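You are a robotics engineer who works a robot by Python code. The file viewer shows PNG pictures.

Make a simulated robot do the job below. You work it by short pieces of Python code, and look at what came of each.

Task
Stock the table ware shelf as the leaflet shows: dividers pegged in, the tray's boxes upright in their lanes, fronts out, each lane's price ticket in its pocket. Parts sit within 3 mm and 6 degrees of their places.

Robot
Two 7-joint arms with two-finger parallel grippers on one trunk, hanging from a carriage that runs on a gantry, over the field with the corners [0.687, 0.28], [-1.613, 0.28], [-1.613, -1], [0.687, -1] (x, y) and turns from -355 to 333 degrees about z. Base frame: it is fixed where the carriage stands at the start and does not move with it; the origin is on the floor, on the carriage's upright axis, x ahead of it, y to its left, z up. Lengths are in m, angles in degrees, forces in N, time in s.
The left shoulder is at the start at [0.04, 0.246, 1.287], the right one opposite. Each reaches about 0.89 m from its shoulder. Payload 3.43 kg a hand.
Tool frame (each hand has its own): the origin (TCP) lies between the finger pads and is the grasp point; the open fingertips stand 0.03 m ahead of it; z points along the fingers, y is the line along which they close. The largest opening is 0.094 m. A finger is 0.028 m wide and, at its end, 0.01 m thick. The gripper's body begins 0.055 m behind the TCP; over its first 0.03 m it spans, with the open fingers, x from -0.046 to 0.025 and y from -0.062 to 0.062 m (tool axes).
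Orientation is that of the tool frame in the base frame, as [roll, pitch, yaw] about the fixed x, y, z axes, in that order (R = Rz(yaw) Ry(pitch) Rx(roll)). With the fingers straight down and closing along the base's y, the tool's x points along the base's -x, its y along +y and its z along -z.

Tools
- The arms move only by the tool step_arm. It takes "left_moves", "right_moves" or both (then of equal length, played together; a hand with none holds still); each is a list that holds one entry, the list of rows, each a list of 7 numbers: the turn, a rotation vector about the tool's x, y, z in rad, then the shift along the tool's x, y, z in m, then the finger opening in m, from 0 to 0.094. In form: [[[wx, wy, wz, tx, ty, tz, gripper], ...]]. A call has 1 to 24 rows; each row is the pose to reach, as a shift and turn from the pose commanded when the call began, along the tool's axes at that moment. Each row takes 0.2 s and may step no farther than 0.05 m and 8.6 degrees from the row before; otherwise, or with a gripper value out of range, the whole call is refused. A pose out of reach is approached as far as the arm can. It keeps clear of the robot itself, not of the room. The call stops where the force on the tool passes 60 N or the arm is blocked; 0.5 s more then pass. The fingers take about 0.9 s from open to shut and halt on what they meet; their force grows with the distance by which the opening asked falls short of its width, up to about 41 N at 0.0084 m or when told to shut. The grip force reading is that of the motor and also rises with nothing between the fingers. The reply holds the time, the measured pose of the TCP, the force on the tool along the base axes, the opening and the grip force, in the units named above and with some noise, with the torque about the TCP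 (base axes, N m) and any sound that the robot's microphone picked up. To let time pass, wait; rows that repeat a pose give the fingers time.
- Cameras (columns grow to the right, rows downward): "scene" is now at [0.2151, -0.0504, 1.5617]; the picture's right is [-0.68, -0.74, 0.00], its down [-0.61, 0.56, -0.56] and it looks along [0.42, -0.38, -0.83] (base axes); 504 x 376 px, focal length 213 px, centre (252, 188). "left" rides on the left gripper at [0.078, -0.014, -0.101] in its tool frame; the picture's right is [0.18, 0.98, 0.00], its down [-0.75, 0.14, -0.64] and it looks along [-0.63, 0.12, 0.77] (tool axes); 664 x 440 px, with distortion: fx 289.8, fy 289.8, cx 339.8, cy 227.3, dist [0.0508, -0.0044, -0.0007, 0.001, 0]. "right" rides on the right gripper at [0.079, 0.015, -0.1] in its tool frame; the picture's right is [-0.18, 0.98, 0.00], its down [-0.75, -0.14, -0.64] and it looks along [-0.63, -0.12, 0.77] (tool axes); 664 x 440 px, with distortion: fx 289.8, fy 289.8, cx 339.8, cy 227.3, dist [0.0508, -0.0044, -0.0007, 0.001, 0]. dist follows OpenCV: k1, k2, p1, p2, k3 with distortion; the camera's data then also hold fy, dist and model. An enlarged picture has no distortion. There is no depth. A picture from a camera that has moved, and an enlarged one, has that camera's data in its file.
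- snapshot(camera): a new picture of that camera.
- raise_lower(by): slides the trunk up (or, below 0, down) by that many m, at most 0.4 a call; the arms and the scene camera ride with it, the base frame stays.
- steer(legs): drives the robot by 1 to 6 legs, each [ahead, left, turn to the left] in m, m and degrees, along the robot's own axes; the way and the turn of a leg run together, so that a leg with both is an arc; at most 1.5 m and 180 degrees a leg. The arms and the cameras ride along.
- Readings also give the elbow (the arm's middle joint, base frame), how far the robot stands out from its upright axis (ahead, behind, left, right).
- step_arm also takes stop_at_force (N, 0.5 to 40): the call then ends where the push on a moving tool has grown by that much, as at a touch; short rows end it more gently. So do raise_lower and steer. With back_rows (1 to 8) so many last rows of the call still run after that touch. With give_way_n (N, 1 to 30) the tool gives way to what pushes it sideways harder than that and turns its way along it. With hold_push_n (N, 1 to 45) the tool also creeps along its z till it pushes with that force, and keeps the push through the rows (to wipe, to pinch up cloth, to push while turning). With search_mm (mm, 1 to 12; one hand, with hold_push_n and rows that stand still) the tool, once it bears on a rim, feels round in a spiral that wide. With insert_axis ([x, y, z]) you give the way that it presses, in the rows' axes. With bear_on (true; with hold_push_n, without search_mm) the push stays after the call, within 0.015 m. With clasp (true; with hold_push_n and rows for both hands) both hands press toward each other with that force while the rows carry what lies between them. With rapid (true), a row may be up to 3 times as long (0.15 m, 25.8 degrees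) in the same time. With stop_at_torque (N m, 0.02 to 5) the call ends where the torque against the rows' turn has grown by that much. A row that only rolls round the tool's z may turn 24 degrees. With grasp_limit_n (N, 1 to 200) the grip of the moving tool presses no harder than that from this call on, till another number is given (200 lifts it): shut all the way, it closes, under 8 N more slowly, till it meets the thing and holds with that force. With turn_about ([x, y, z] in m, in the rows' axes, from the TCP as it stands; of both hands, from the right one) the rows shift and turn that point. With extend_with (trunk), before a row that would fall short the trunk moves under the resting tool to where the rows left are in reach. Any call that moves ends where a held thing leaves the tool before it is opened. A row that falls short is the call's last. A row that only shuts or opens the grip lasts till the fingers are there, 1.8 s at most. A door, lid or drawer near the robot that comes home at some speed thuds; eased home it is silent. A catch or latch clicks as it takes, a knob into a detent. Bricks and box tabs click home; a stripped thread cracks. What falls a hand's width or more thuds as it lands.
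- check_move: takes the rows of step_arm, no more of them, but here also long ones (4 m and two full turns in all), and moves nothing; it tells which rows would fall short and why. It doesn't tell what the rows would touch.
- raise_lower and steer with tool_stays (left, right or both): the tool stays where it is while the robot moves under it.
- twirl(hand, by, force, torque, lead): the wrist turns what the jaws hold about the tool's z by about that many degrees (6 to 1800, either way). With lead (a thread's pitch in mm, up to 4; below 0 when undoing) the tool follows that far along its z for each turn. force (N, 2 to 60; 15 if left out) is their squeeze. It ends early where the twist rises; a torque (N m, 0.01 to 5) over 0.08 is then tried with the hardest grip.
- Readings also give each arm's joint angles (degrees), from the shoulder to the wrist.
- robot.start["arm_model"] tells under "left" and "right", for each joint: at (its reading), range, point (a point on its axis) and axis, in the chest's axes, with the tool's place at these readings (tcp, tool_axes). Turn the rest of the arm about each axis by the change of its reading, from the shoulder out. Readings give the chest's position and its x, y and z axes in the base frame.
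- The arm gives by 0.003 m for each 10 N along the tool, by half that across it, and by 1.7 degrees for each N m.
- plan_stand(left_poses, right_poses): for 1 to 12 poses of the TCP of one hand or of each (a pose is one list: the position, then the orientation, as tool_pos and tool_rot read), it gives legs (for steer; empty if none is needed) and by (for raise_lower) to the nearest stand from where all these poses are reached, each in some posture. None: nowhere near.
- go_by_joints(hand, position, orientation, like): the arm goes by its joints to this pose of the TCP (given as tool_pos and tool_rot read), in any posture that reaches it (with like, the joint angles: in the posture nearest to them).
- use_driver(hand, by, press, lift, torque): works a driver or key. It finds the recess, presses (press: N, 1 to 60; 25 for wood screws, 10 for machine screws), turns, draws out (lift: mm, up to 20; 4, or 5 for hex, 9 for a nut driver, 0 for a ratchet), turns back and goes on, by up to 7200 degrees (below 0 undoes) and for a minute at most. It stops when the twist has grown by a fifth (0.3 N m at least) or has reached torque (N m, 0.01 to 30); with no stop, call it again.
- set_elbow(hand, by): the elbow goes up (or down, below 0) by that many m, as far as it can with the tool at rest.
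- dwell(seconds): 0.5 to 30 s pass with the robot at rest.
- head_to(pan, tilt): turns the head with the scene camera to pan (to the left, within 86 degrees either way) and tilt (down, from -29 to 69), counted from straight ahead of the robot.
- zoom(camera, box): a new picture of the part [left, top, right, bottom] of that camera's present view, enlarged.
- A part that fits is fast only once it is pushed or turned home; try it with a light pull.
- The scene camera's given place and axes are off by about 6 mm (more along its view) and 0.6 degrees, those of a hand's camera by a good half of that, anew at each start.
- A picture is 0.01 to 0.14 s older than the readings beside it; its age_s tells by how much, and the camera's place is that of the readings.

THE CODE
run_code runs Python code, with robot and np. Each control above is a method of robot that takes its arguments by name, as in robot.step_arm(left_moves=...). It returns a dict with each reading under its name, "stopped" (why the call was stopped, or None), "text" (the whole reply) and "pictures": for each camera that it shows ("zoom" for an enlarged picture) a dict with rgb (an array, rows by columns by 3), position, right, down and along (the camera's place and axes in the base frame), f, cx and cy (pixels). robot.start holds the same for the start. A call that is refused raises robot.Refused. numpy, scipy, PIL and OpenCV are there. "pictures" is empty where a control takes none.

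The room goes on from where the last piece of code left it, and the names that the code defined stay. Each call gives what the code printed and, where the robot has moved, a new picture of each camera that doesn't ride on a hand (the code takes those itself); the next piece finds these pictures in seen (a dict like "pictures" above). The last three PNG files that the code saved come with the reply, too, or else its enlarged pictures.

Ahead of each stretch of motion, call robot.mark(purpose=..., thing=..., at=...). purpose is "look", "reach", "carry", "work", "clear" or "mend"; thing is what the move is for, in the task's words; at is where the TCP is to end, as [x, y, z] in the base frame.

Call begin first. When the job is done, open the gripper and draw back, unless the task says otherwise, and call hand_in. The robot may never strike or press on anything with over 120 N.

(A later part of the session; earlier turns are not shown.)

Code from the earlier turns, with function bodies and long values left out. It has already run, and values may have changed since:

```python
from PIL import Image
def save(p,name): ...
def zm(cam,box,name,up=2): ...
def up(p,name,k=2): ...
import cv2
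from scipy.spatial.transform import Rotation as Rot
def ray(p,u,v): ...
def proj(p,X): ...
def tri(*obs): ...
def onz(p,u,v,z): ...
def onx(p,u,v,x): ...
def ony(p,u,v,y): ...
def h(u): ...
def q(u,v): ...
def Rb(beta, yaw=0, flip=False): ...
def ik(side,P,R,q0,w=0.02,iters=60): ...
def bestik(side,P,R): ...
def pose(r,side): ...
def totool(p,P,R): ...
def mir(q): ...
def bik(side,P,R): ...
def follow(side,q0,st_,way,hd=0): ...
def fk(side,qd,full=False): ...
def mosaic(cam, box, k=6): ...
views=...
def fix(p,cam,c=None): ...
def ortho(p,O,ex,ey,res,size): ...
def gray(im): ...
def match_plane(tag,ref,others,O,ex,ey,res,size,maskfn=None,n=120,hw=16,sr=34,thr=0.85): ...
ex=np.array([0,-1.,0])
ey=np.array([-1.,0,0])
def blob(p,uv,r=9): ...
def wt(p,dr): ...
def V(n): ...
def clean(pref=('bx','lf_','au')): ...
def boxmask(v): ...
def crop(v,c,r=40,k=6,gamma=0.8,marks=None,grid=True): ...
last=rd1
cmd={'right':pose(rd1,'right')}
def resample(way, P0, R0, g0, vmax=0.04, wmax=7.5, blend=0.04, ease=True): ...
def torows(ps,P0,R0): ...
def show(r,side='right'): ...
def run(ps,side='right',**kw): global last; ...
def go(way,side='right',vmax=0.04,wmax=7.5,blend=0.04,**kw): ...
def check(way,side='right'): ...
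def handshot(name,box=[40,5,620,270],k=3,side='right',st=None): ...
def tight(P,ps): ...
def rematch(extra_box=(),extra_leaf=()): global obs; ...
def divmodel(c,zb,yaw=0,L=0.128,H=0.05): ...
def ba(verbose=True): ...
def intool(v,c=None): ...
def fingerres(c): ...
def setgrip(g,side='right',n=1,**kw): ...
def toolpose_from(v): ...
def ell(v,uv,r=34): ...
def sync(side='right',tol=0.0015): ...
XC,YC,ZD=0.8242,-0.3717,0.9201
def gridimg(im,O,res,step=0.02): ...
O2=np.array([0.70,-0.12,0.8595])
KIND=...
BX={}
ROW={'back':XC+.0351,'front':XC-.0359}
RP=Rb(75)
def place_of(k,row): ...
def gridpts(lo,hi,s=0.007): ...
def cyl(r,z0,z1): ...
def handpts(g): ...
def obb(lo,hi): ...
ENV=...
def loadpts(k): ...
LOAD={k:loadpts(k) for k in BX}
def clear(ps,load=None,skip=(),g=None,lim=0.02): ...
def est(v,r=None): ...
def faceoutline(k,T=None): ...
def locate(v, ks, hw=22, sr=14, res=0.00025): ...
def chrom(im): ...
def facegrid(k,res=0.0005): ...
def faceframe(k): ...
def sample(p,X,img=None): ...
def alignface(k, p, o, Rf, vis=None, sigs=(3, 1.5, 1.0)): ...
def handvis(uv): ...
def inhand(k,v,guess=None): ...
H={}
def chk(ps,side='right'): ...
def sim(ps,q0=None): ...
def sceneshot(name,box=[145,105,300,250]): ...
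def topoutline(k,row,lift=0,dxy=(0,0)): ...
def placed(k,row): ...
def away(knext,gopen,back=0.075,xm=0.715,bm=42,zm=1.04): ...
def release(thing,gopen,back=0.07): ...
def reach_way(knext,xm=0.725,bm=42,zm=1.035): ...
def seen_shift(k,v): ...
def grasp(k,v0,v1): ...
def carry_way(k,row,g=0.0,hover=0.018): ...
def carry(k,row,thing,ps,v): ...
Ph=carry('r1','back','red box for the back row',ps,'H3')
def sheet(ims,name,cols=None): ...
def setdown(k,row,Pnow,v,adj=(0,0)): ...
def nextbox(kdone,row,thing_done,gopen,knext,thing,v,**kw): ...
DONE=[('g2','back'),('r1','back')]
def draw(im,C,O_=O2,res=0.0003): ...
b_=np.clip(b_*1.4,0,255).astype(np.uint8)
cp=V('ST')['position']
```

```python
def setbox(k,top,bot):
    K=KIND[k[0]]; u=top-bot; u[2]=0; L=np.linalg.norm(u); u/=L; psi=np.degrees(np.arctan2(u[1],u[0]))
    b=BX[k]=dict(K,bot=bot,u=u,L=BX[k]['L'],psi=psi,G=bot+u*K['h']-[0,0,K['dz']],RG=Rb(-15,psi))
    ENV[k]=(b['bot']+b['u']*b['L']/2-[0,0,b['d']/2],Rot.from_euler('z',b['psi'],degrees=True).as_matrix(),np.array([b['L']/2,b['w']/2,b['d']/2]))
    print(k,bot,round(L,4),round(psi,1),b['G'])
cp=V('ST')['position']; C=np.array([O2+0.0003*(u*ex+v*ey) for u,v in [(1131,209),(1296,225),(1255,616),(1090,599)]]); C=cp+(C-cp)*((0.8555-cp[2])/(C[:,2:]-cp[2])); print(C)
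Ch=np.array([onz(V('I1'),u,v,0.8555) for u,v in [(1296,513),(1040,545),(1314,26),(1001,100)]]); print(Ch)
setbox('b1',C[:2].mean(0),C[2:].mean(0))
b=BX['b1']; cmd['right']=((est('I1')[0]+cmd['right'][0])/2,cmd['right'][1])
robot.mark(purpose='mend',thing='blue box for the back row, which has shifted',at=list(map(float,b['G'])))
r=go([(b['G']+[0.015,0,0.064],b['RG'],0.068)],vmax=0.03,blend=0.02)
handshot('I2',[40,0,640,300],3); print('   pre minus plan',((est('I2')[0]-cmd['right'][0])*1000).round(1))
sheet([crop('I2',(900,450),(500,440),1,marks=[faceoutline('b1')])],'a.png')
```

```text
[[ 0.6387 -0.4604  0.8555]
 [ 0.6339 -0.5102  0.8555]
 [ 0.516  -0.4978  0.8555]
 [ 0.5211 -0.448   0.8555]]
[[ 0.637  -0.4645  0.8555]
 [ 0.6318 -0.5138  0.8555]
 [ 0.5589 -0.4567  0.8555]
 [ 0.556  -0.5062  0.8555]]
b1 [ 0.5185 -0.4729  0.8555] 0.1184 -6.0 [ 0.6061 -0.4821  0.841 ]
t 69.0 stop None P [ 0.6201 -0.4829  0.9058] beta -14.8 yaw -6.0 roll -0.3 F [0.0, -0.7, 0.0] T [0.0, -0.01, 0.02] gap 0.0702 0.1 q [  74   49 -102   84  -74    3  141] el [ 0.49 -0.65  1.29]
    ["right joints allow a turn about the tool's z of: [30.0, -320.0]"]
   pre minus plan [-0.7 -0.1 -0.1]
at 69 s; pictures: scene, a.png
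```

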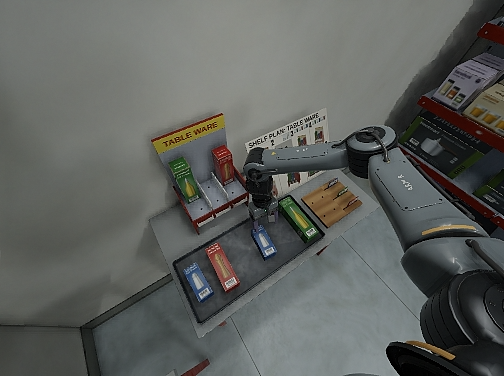

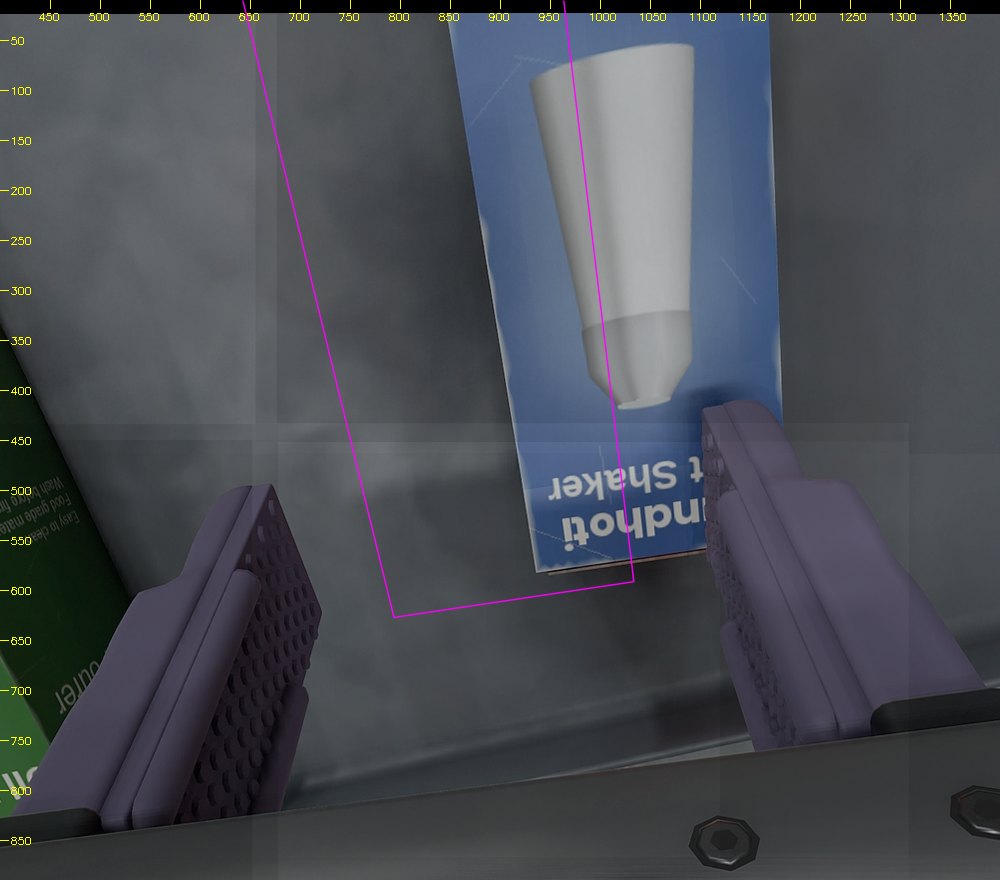

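```python
A1=robot.snapshot(camera='right')['pictures']['right']
r=robot.dwell(seconds=1.0); last=r; show(r)
A2=robot.snapshot(camera='right')['pictures']['right']
g1_,g2_=[gray(np.asarray(p['rgb'])) for p in(A1,A2)]
c=cv2.matchTemplate(g2_[0:220,300:480],g1_[10:140,345:420],cv2.TM_CCOEFF_NORMED); print(np.unravel_index(c.argmax(),c.shape),'expected (10,45)',c.max())
handshot('I3',[40,0,640,300],3); sceneshot('ST',[145,105,385,340])
b_=np.clip(ortho(V('ST'),O2,ex,ey,0.0003,(1900,780))*1.4,0,255).astype(np.uint8); cp=V('ST')['position']
for k in('g1','b1','r2','b2'):
    C=faceoutline(k); draw(b_,cp+(C-cp)*((O2[2]-cp[2])/(C[:,2:]-cp[2])))
Image.fromarray(b_).save('b.png')
```

```text
t 70.0 stop None P [ 0.6201 -0.4826  0.9057] beta -14.8 yaw -6.1 roll -0.4 F [0.3, 0.0, 0.1] T [0.01, 0.02, 0.0] gap 0.0686 0.0 q [  74   49 -102   84  -74    3  141] el [ 0.49 -0.65  1.29]
(np.int64(10), np.int64(45)) expected (10,45) 0.9985127
   scene ST 105 [ 0.1  0.1  0.2 -0.1  0.3  0.1] res px 0.04
at 70 s; pictures: scene, b.png
```

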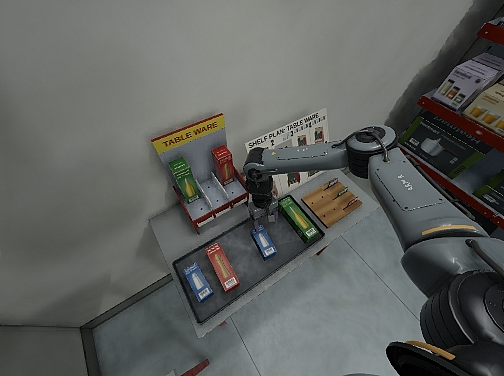

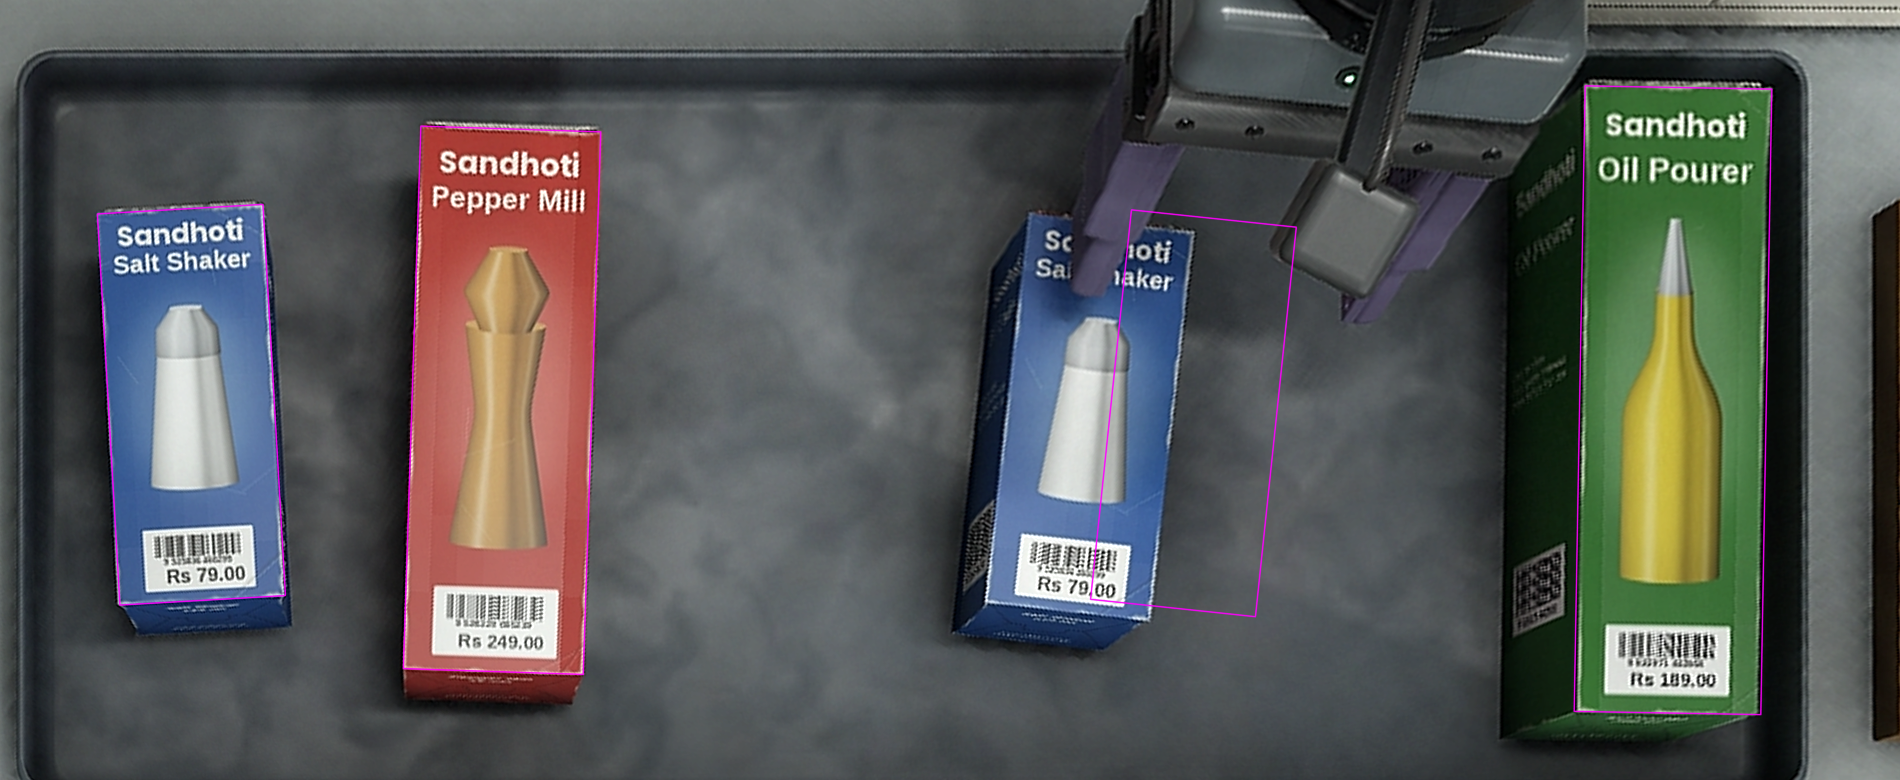

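```python
C=np.array([O2+0.0003*(u*ex+v*ey) for u,v in [(1029,213),(1195,232),(1150,621),(986,602)]]); C=cp+(C-cp)*((0.8555-cp[2])/(C[:,2:]-cp[2]))
setbox('b1',C[:2].mean(0),C[2:].mean(0)); b=BX['b1']
d=seen_shift('b1','I3')
robot.mark(purpose='reach',thing='blue box for the back row',at=list(map(float,b['G'])))
r=go([(b['G']+[0.014,0,0.058],b['RG'],0.068)],vmax=0.03,blend=0.015)
handshot('I4',[40,0,640,300],3); print('   pre minus plan',((est('I4')[0]-cmd['right'][0])*1000).round(1))
d=seen_shift('b1','I4')
sheet([crop('I4',(900,450),(500,440),1,marks=[faceoutline('b1')])],'a.png')
```

```text
b1 [ 0.5173 -0.4414  0.8555] 0.1181 -6.5 [ 0.6048 -0.4513  0.841 ]
   face seen minus model mm [ 0.1  0.8 -1.7] [-1.31  0.49 -0.02] 0.65
t 70.8 stop None P [ 0.6194 -0.4516  0.8976] beta -14.4 yaw -6.5 roll -0.0 F [-0.1, -0.4, 0.3] T [0.0, 0.01, 0.01] gap 0.0686 0.0 q [  73   46 -101   84  -74    2  144] el [ 0.5  -0.64  1.28]
    ["right joints allow a turn about the tool's z of: [30.0, -330.0]"]
   pre minus plan [ 0.3 -0.6 -0.8]
   face seen minus model mm [ 0.1 -1.7  0.2] [ 0.08  0.19 -0.01] 0.95
at 71 s; pictures: scene, a.png
```

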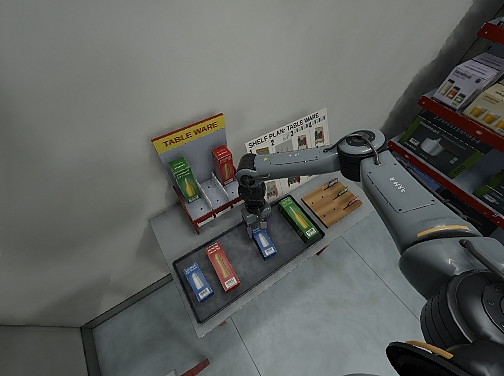

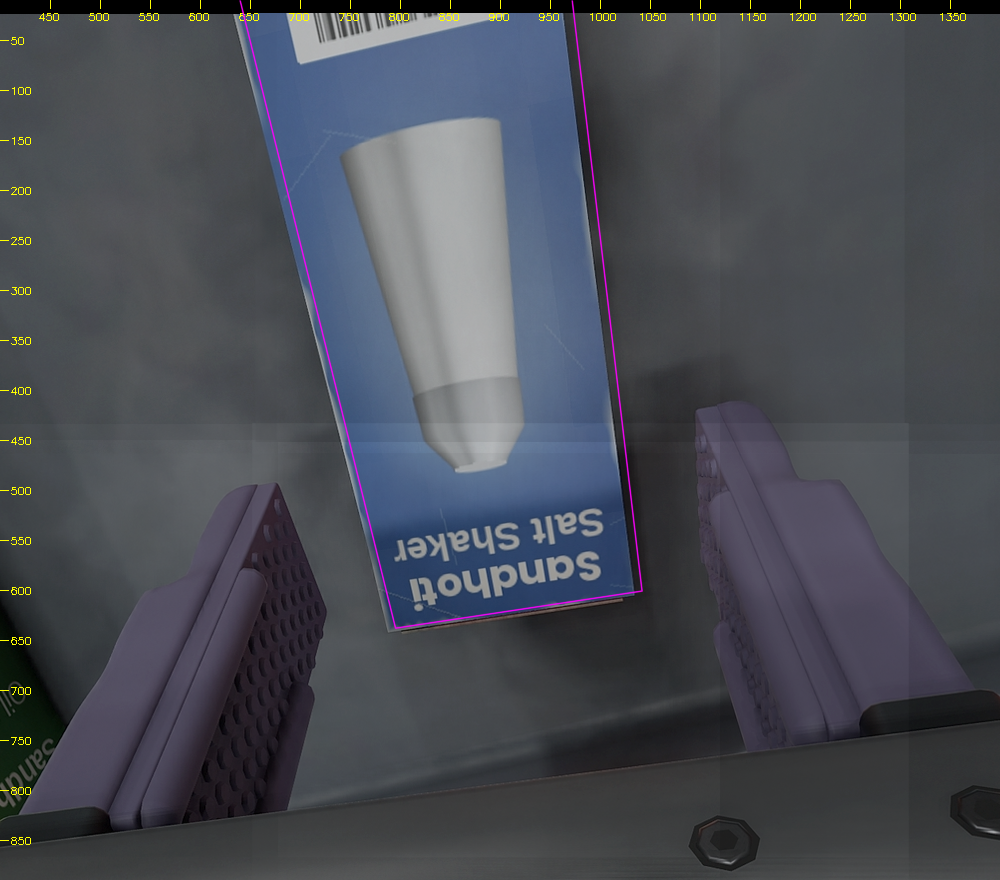

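```python
Pg=grasp('b1','I4','I5'); LOAD['b1']=loadpts('b1')
H['b1']=inhand('b1','I5')
T=place_of('b1','back'); G=BX['b1']['G']
way=[(G+[0.012,0,0.055],BX['b1']['RG'],0),([0.655,-0.42,0.975],Rb(10,-3),0),([0.695,-0.378,1.035],Rb(45),0),([0.745,T[1],1.046],Rb(72),0),([0.778,T[1],1.036],RP,0)]
ps=resample(way,*cmd['right'],0,vmax=0.035,wmax=7.5,blend=0.03); o=clear(ps,LOAD['b1'],skip=('b1',),g=.0535)
if chk(ps) and 0.049<last['right_finger_gap']<0.056 and all(x[0]>0.004 for x in o.values()):
    robot.mark(purpose='carry',thing='blue box for the back row',at=list(map(float,T)))
    run(ps); handshot('I6',[40,0,640,300],3); print(est('I6')[0],toolpose_from('I6')[0]); inhand('b1','I6')
    def frontoutline(k,row):
        b=BX[k]; x=ROW[row]-b['d']/2; return np.array([(x,b['y']+s*b['w']/2,ZD+z) for s,z in((1,0),(1,b['L']),(-1,b['L']),(-1,0),(1,0))])
    mm=[frontoutline('g2','back'),frontoutline('r1','back')]+divmodel((XC,YC-.034),ZD,L=.13)+divmodel((XC,YC+.034),ZD,L=.13)
    sheet([crop('I6',(900,450),(880,440),1,marks=mm)],'a.png')
```

```text
t 72.0 stop None P [ 0.6039 -0.4511  0.8408] beta -14.6 yaw -6.4 roll -0.1 F [-1.1, 0.0, 0.0] T [-0.04, 0.01, 0.03] gap 0.0643 0.0 q [  67   42 -104   78  -67    1  142] el [ 0.5  -0.62  1.25]
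    ["right joints allow a turn about the tool's z of: [30.0, -330.0]"]
t 73.2 stop None P [ 0.6038 -0.451   0.8407] beta -14.7 yaw -6.3 roll -0.2 F [0.0, 1.0, -0.5] T [-0.04, 0.01, 0.0] gap 0.0533 19.9 q [  67   42 -104   78  -67    1  142] el [ 0.5  -0.62  1.25]
    ["right joints allow a turn about the tool's z of: [30.0, -330.0]"]
   grasp at [ 0.6031 -0.4508  0.8402] minus plan [-1.7  0.5 -0.8]
   TCP in face frame (along,left,out) mm [ 87.5  -0.  -14.1] turn [ 0.92 -0.56  0.08] fit 0.91
   clear 16 {('load', 'table'): (0.0178, 0), ('load', 'div1'): (0.007, 14), ('load', 'div2'): (0.0062, 13)}
    16 every row is in reach
t 77.0 stop None P [ 0.777  -0.3707  1.0365] beta 74.8 yaw -0.2 roll -0.2 F [0.9, 0.3, -1.9] T [0.01, -0.02, 0.02] gap 0.0531 20.0 q [  87   38 -143  102   44  -70   94] el [ 0.53 -0.6   1.33]
    ["right joints allow a turn about the tool's z of: [180.0, -270.0]"]
[ 0.7766 -0.372   1.0373] [ 0.7763 -0.3732  1.0382]
   TCP in face frame (along,left,out) mm [ 87.7  -0.1 -13.9] turn [ 1.13 -0.48  0.09] fit 0.84
at 77 s; pictures: scene, a.png
```

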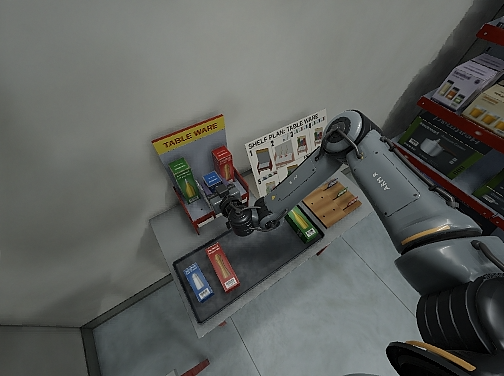

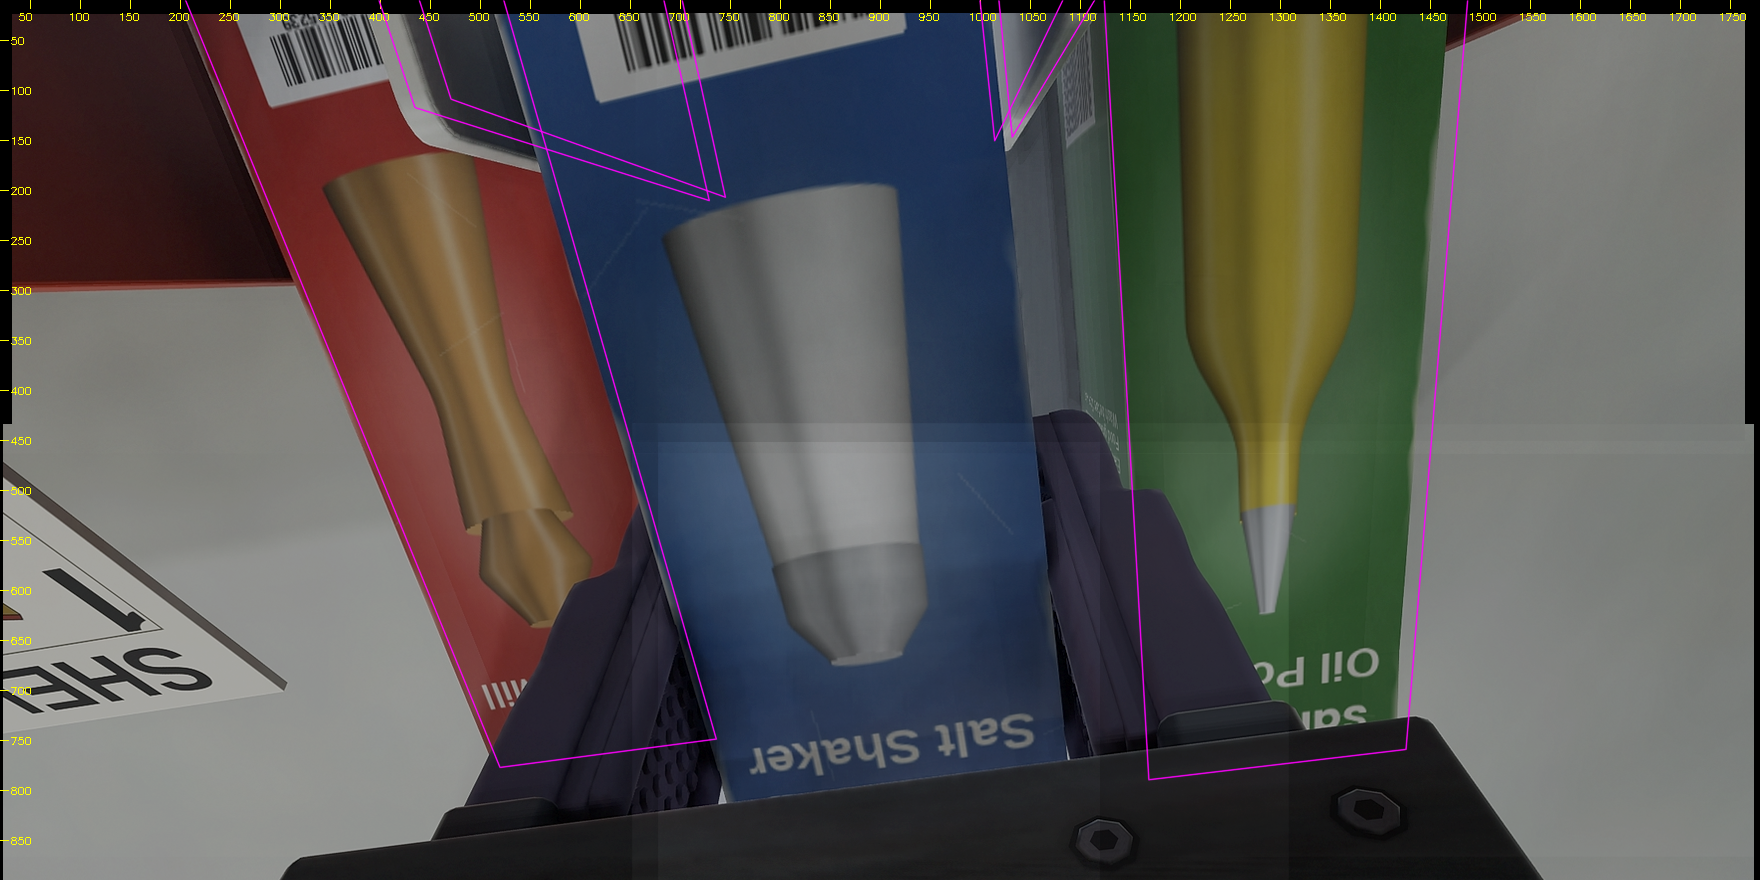

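```python
cmd['right']=(np.array([0.7772,-0.3716,1.036]),cmd['right'][1])
r=go([(T+[-0.002,0,0.016],RP,0)],vmax=0.015,blend=0.012)
handshot('I7',[40,0,640,300],3); P=est('I7')[0]; print('hover minus place',((P-T)*1000).round(1))
sceneshot('SI7'); dd=P-T; tl=topoutline('b1','back',dd[2],dd[:2])
sheet([crop('SI7',tl[:4].mean(0),105,4,marks=[tl,topoutline('g2','back'),topoutline('r1','back')]),cv2.resize(crop('I7',(900,450),(880,440),1,marks=mm),None,fx=.62,fy=.62)],'a.png')
```

```text
t 78.6 stop None P [ 0.8465 -0.3714  1.0243] beta 74.7 yaw -0.1 roll -0.2 F [0.8, 0.4, -1.8] T [-0.01, 0.01, 0.02] gap 0.0531 19.2 q [  74   41 -120   89   30  -57   92] el [ 0.51 -0.62  1.28]
    ["right joints allow a turn about the tool's z of: [180.0, -300.0]"]
hover minus place [-2.1  0.3 16.6]
   scene SI7 94 [ 0.2  0.5  0.2  0.2 -0.   0.3] res px 0.03
at 79 s; pictures: scene, a.png
```

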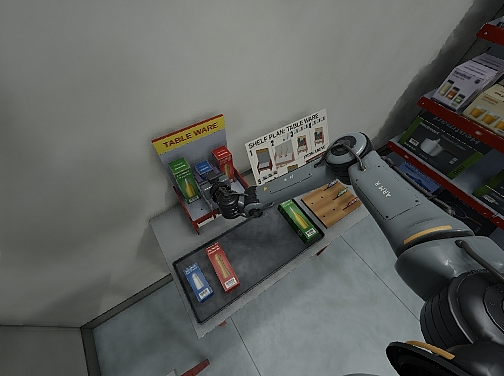

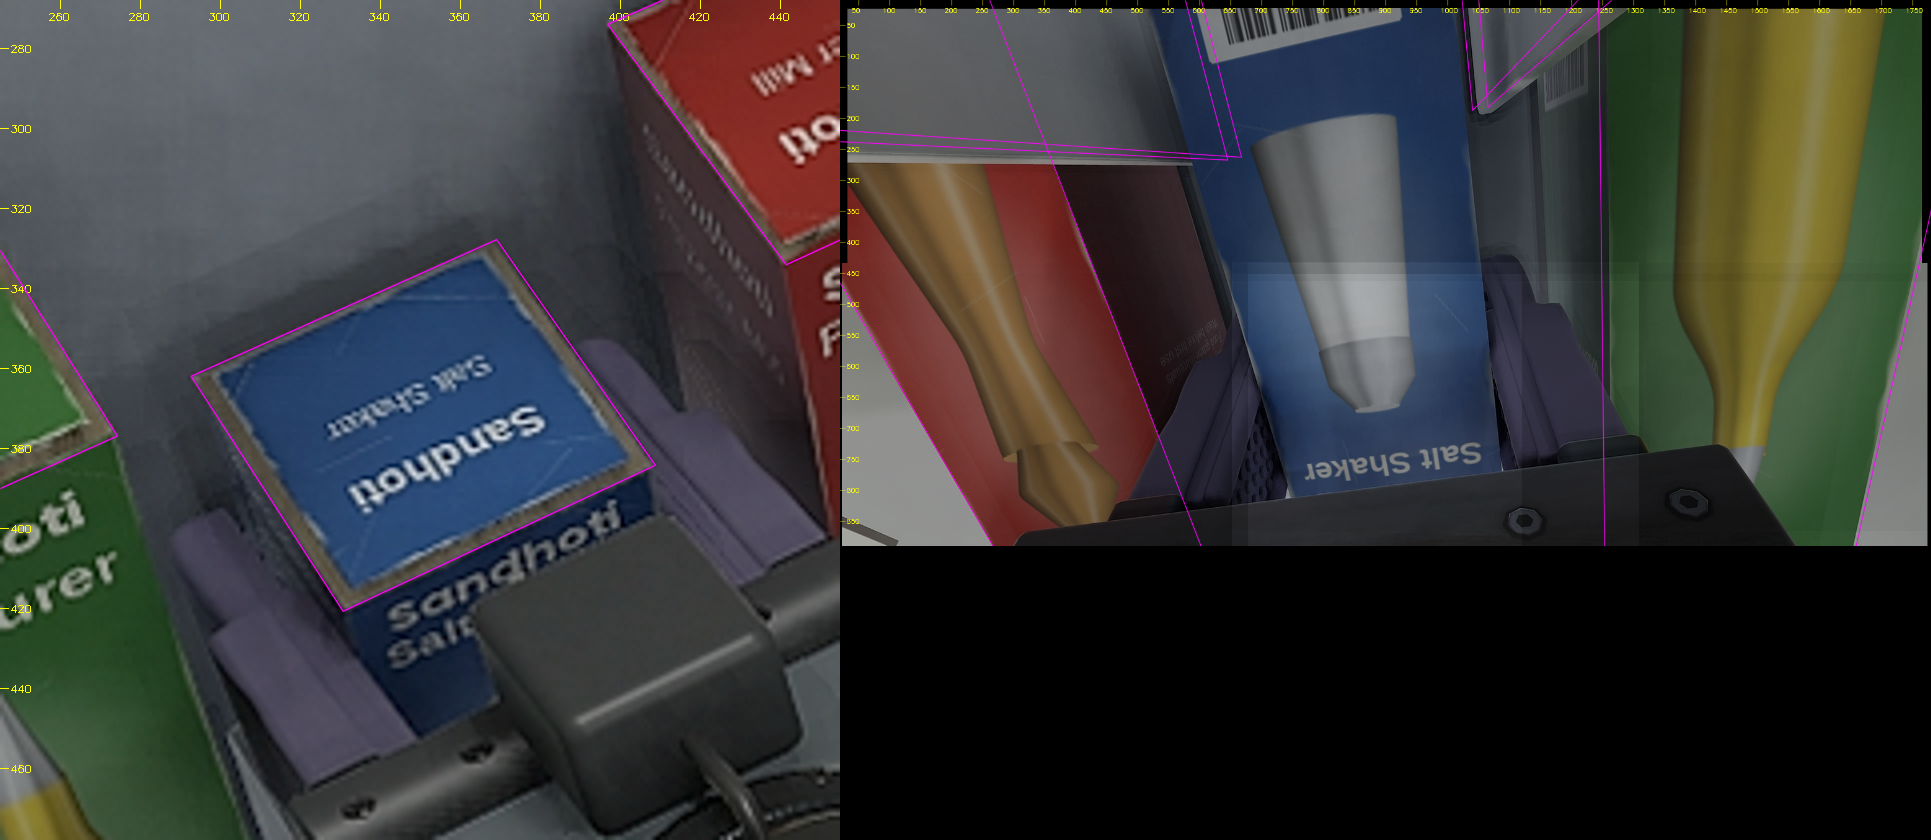

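```python
setdown('b1','back',P,'I8',adj=(-0.0007,0))
dm=divmodel((XC,YC-.034),ZD,L=.13)+divmodel((XC,YC+.034),ZD,L=.13)
sheet([crop('SI1',(400,520),(120,140),5,marks=dm)],'b.png')
```

```text
t 80.3 stop stopped in row 5 (right hand): the force on the tool changed by as much as was asked; the commanded pose now lies on the row's line, as far along as the tool got P [ 0.8483 -0.3717  1.008 ] beta 74.9 yaw -0.1 roll -0.1 F [0.6, 0.1, -1.0] T [0.01, -0.07, -0.02] gap 0.0531 19.2 q [  72   40 -120   86   32  -56   92] el [ 0.51 -0.61  1.27]
    ["right joints allow a turn about the tool's z of: [180.0, -300.0]", "stopped in row 5 (right hand): the force on the tool changed by as much as was asked; the commanded pose now lies on the row's line, as far along as the tool got"]
   down minus place [ 0.5 -0.   1.1]
   scene SI8 92 [-0.   0.2  0.3 -0.2  0.6  0.1] res px 0.03
at 80 s; pictures: scene, a.png, b.png
```

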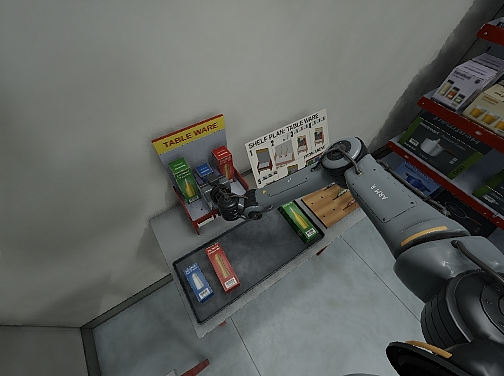

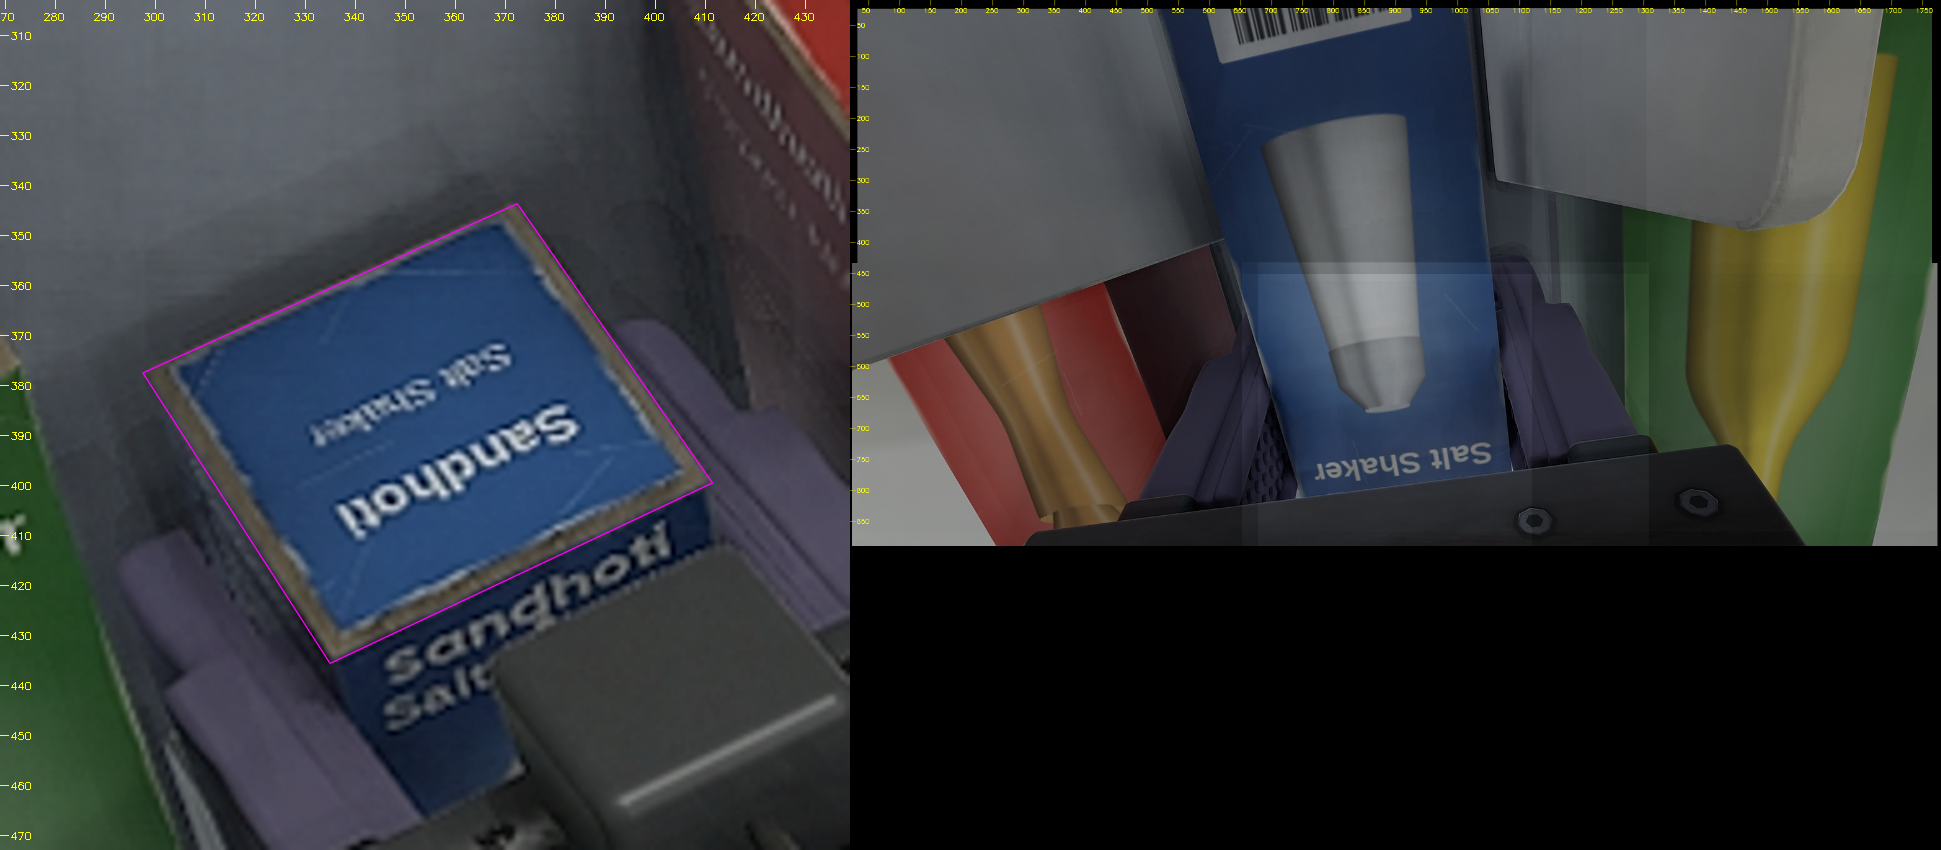

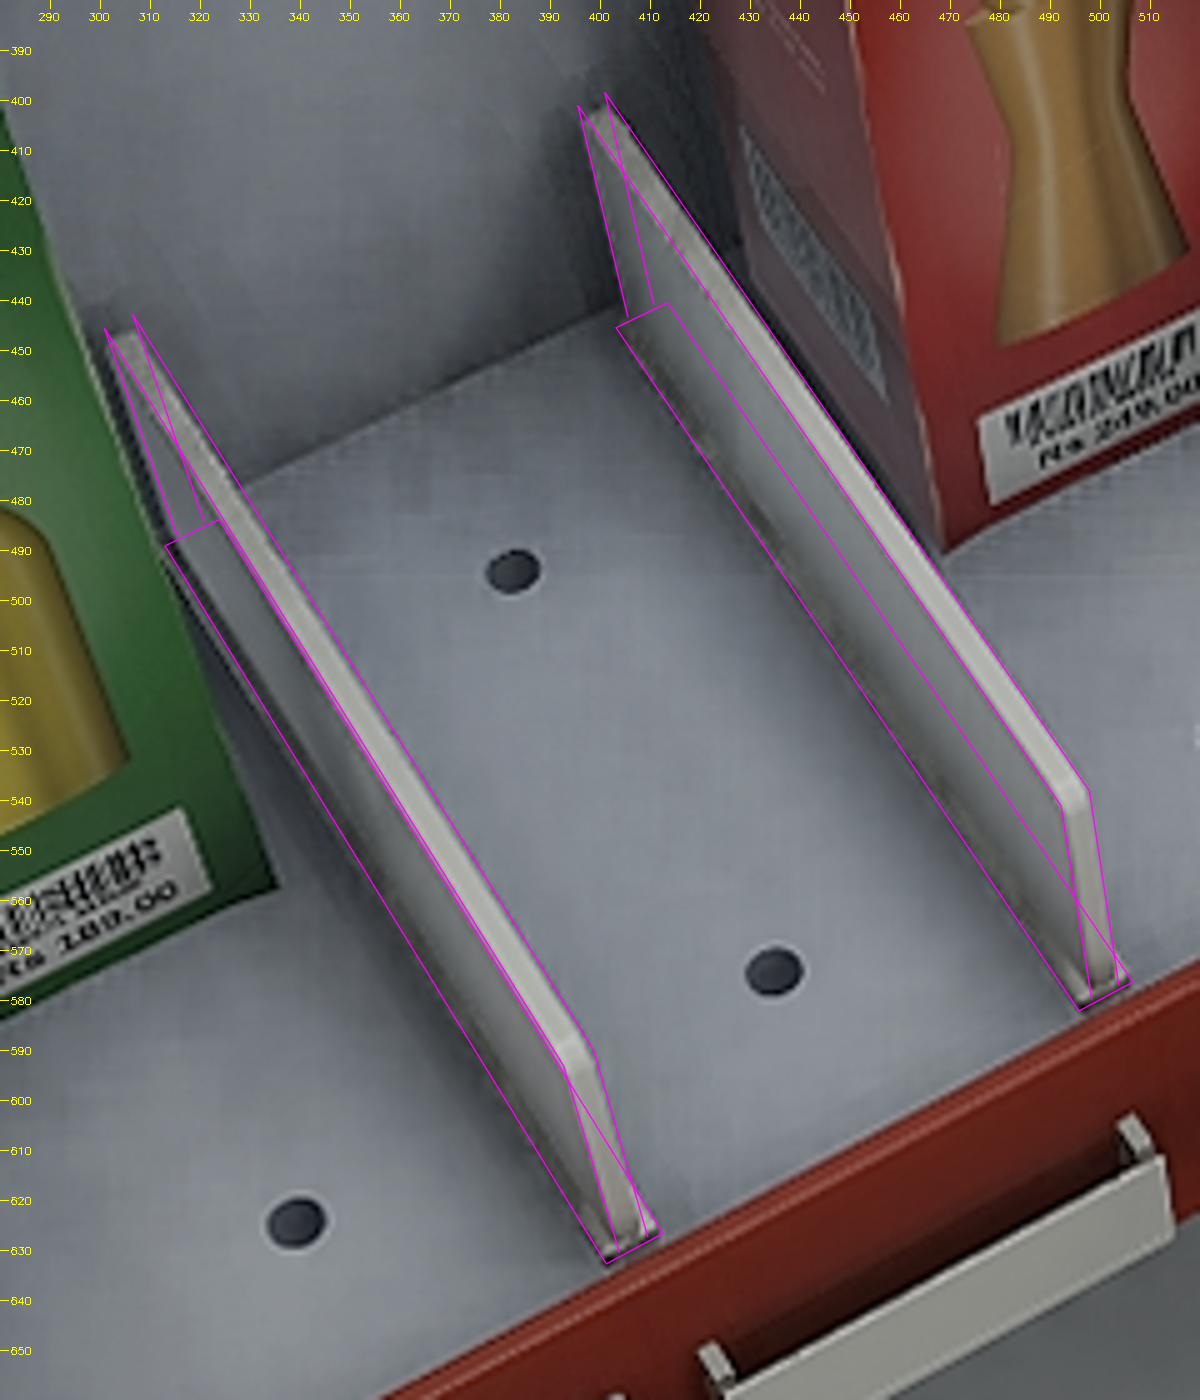

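```python
def release(thing,gopen,back=0.07,v=0.03):
    P,R=cmd['right']; E=np.array([P[0]-back,P[1],P[2]+0.012])
    robot.mark(purpose='clear',thing=thing,at=list(map(float,E)))
    return run([(P,R,gopen)]+resample([(E,R,gopen)],P,R,gopen,vmax=v,blend=0.02))
def nextbox(kdone,row,thing_done,gopen,knext,thing,v,rel={},**kw):
    placed(kdone,row); DONE.append((kdone,row)); release(thing_done,gopen,**rel)
    ps=reach_way(knext,**kw); o=clear(ps)
    if not(chk(ps) and all(x[0]>0.008 for x in o.values())): print('NOT RUN'); return
    robot.mark(purpose='reach',thing=thing,at=list(map(float,BX[knext]['G'])))
    run(ps); handshot(v,[40,0,640,300],3); print('   pre minus plan',((est(v)[0]-ps[-1][0])*1000).round(1))
    sceneshot('S'+v)
    sheet([crop('S'+v,(390,500),(300,290),2,marks=[topoutline(k,r_) for k,r_ in DONE]),crop(v,(900,450),(380,440),1,marks=[faceoutline(knext)])],'a.png')
nextbox('b1','back','blue box in the back row',0.0585,'g1','green box for the front row','J1',rel=dict(v=0.015))
```

```text
t 82.8 stop None P [ 0.7776 -0.3726  1.0201] beta 74.8 yaw -0.2 roll -0.1 F [0.1, 0.1, 0.9] T [-0.01, -0.01, -0.02] gap 0.0584 0.2 q [  70   43 -124   99   53  -62   74] el [ 0.5  -0.63  1.26]
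    ["right joints allow a turn about the tool's z of: [180.0, -270.0]"]
   clear 13 {('hand', 'g1'): (0.0172, 12)}
    13 every row is in reach
t 85.8 stop None P [ 0.6161 -0.6222  0.9073] beta -15.1 yaw -1.3 roll -0.1 F [0.3, -0.6, 0.1] T [-0.01, 0.0, 0.0] gap 0.0712 0.0 q [ 70  60 -99  76 -76   3 117] el [ 0.44 -0.71  1.3 ]
    ["right joints allow a turn about the tool's z of: [60.0, -300.0]"]
   pre minus plan [-0.8  0.3 -0.3]
   scene SJ1 115 [ 0.4  0.3  0.3 -0.1 -0.1  0. ] res px 0.05
at 86 s; pictures: scene, a.png
```

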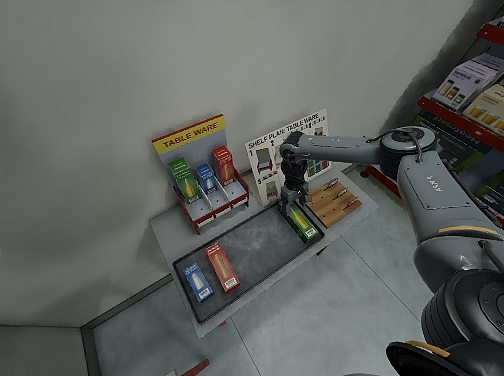

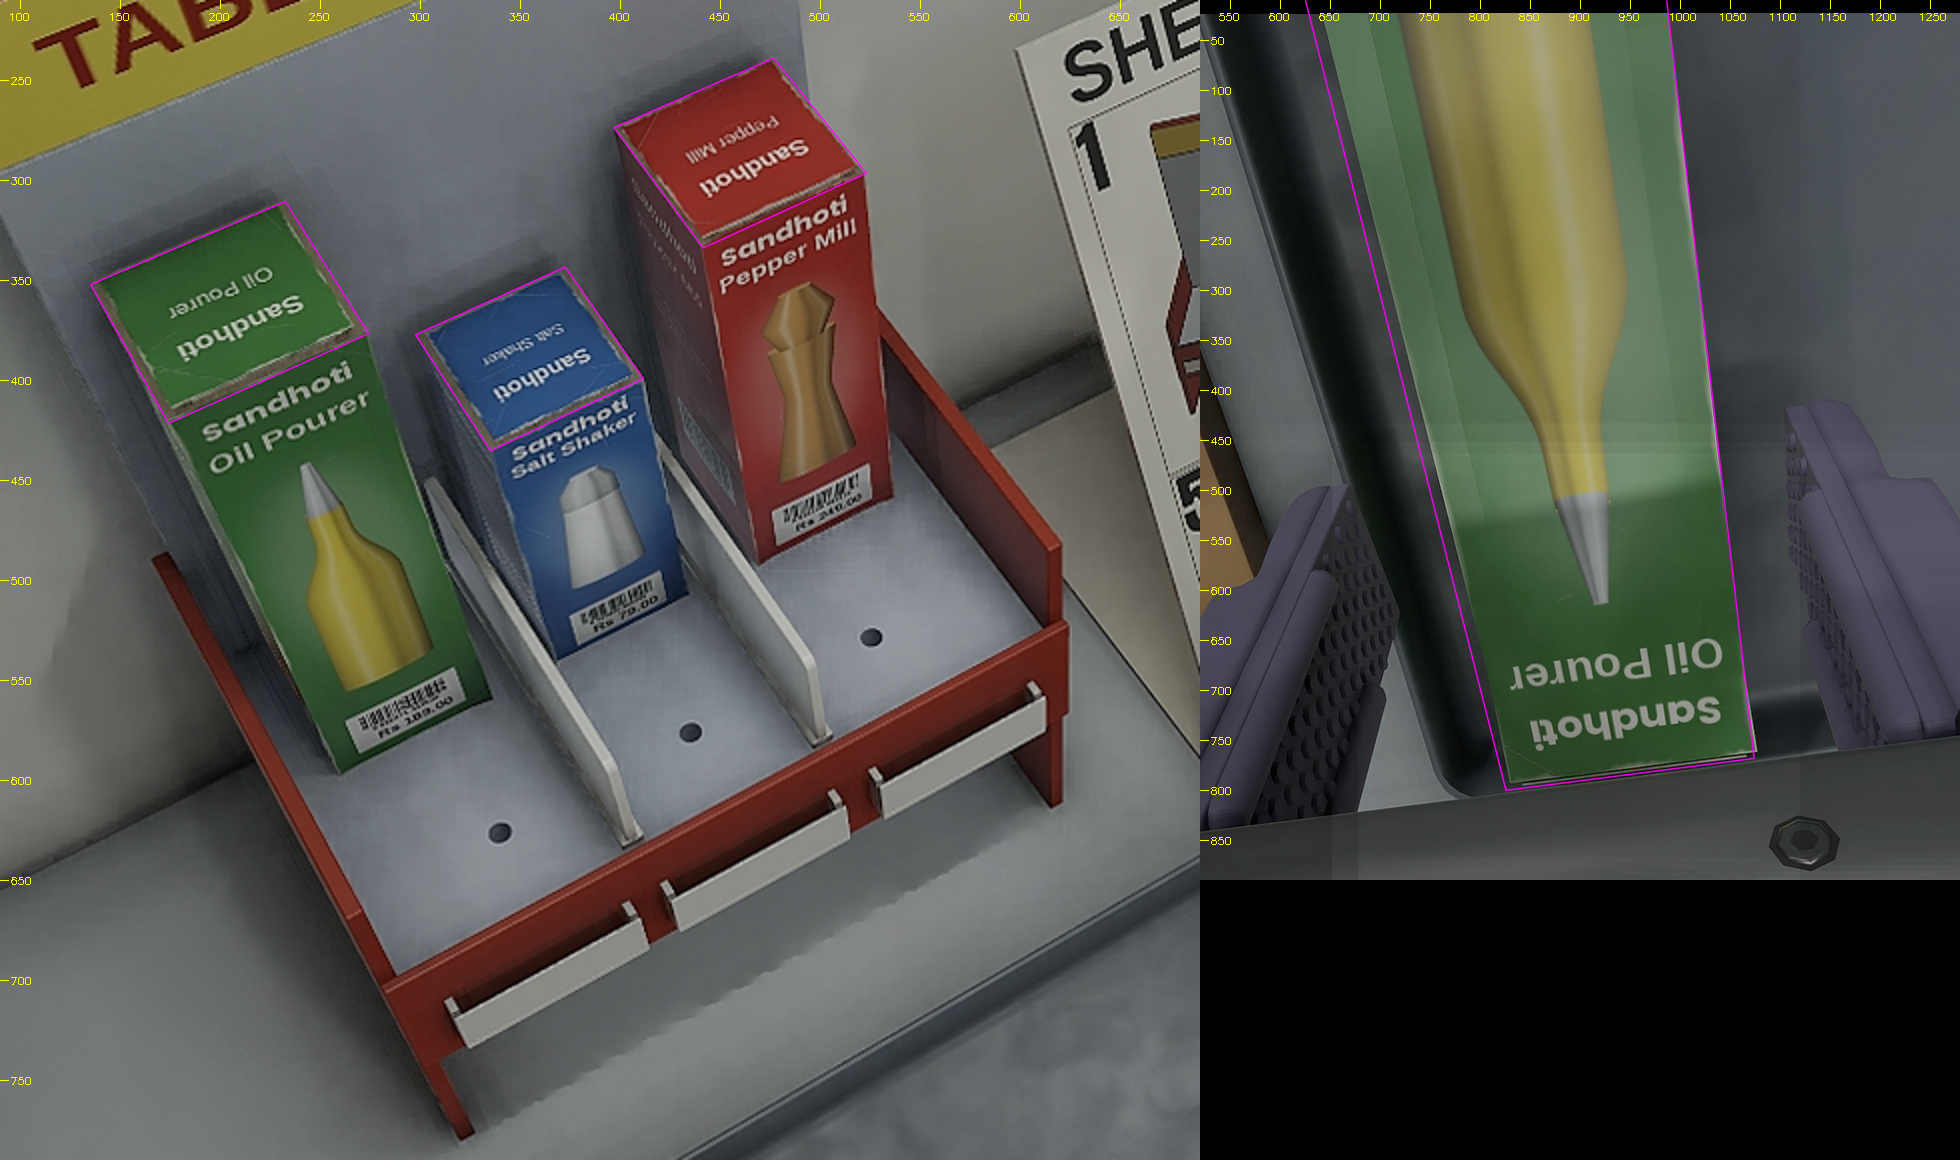

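```python
Pg=grasp('g1','J1','J2'); inhand('g1','J2')
T=place_of('g1','front'); G=BX['g1']['G']; print(T)
way=[(G+[0.012,0,0.055],BX['g1']['RG'],0),([0.645,-0.54,0.985],Rb(15),0),([0.685,-0.42,1.055],Rb(55),0),([0.705,T[1]-0.008,1.07],Rb(73),0),([0.74,T[1],1.068],RP,0),(T+[-0.001,0,0.03],RP,0),(T+[-0.0005,0,0.018],RP,0)]
ps=resample(way,*cmd['right'],0,vmax=0.035,wmax=7.5,blend=0.03); o=clear(ps,LOAD['g1'],skip=('g1',),g=.0595); chk(ps)
print([s[2] for s in sim(ps)])
```

```text
t 87.2 stop None P [ 0.6013 -0.6232  0.841 ] beta -14.8 yaw -1.3 roll -0.5 F [0.7, 0.2, 0.4] T [0.01, -0.01, -0.02] gap 0.0703 0.0 q [  64   57 -102   71  -67    3  116] el [ 0.45 -0.69  1.26]
    ["right joints allow a turn about the tool's z of: [60.0, -300.0]"]
t 88.2 stop None P [ 0.6014 -0.6234  0.841 ] beta -14.8 yaw -1.3 roll -0.4 F [-1.0, -0.7, 0.0] T [0.03, -0.07, -0.04] gap 0.0596 19.7 q [  64   57 -102   71  -67    3  116] el [ 0.45 -0.69  1.27]
    ["right joints allow a turn about the tool's z of: [60.0, -300.0]"]
   grasp at [ 0.6005 -0.6235  0.8407] minus plan [-0.8 -1.4 -0.8]
   TCP in face frame (along,left,out) mm [113.2   0.6 -16.7] turn [ 0.62 -0.28  0.22] fit 0.92
[ 0.7783 -0.2966  1.0351]
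   clear 18 {('hand', 'rimR'): (0.01, 0), ('load', 'table'): (0.019, 0), ('load', 'rimB'): (0.0115, 0), ('load', 'div1'): (0.0098, 15), ('load', 'wallL'): (0.0135, 17), ('load', 'deck'): (0.018, 17), ('load', 'lip'): (0.0103, 17), ('load', 'g2'): (0.0155, 17)}
    18 every row is in reach
[14, 10, 12, 15, 18, 20, 24, 25, 22, 20, 18, 18, 21, 10, 0, 7, 23, 28]
at 88 s; pictures: scene, 580_zoom.png, 581_zoom.png, 582_zoom.png
```

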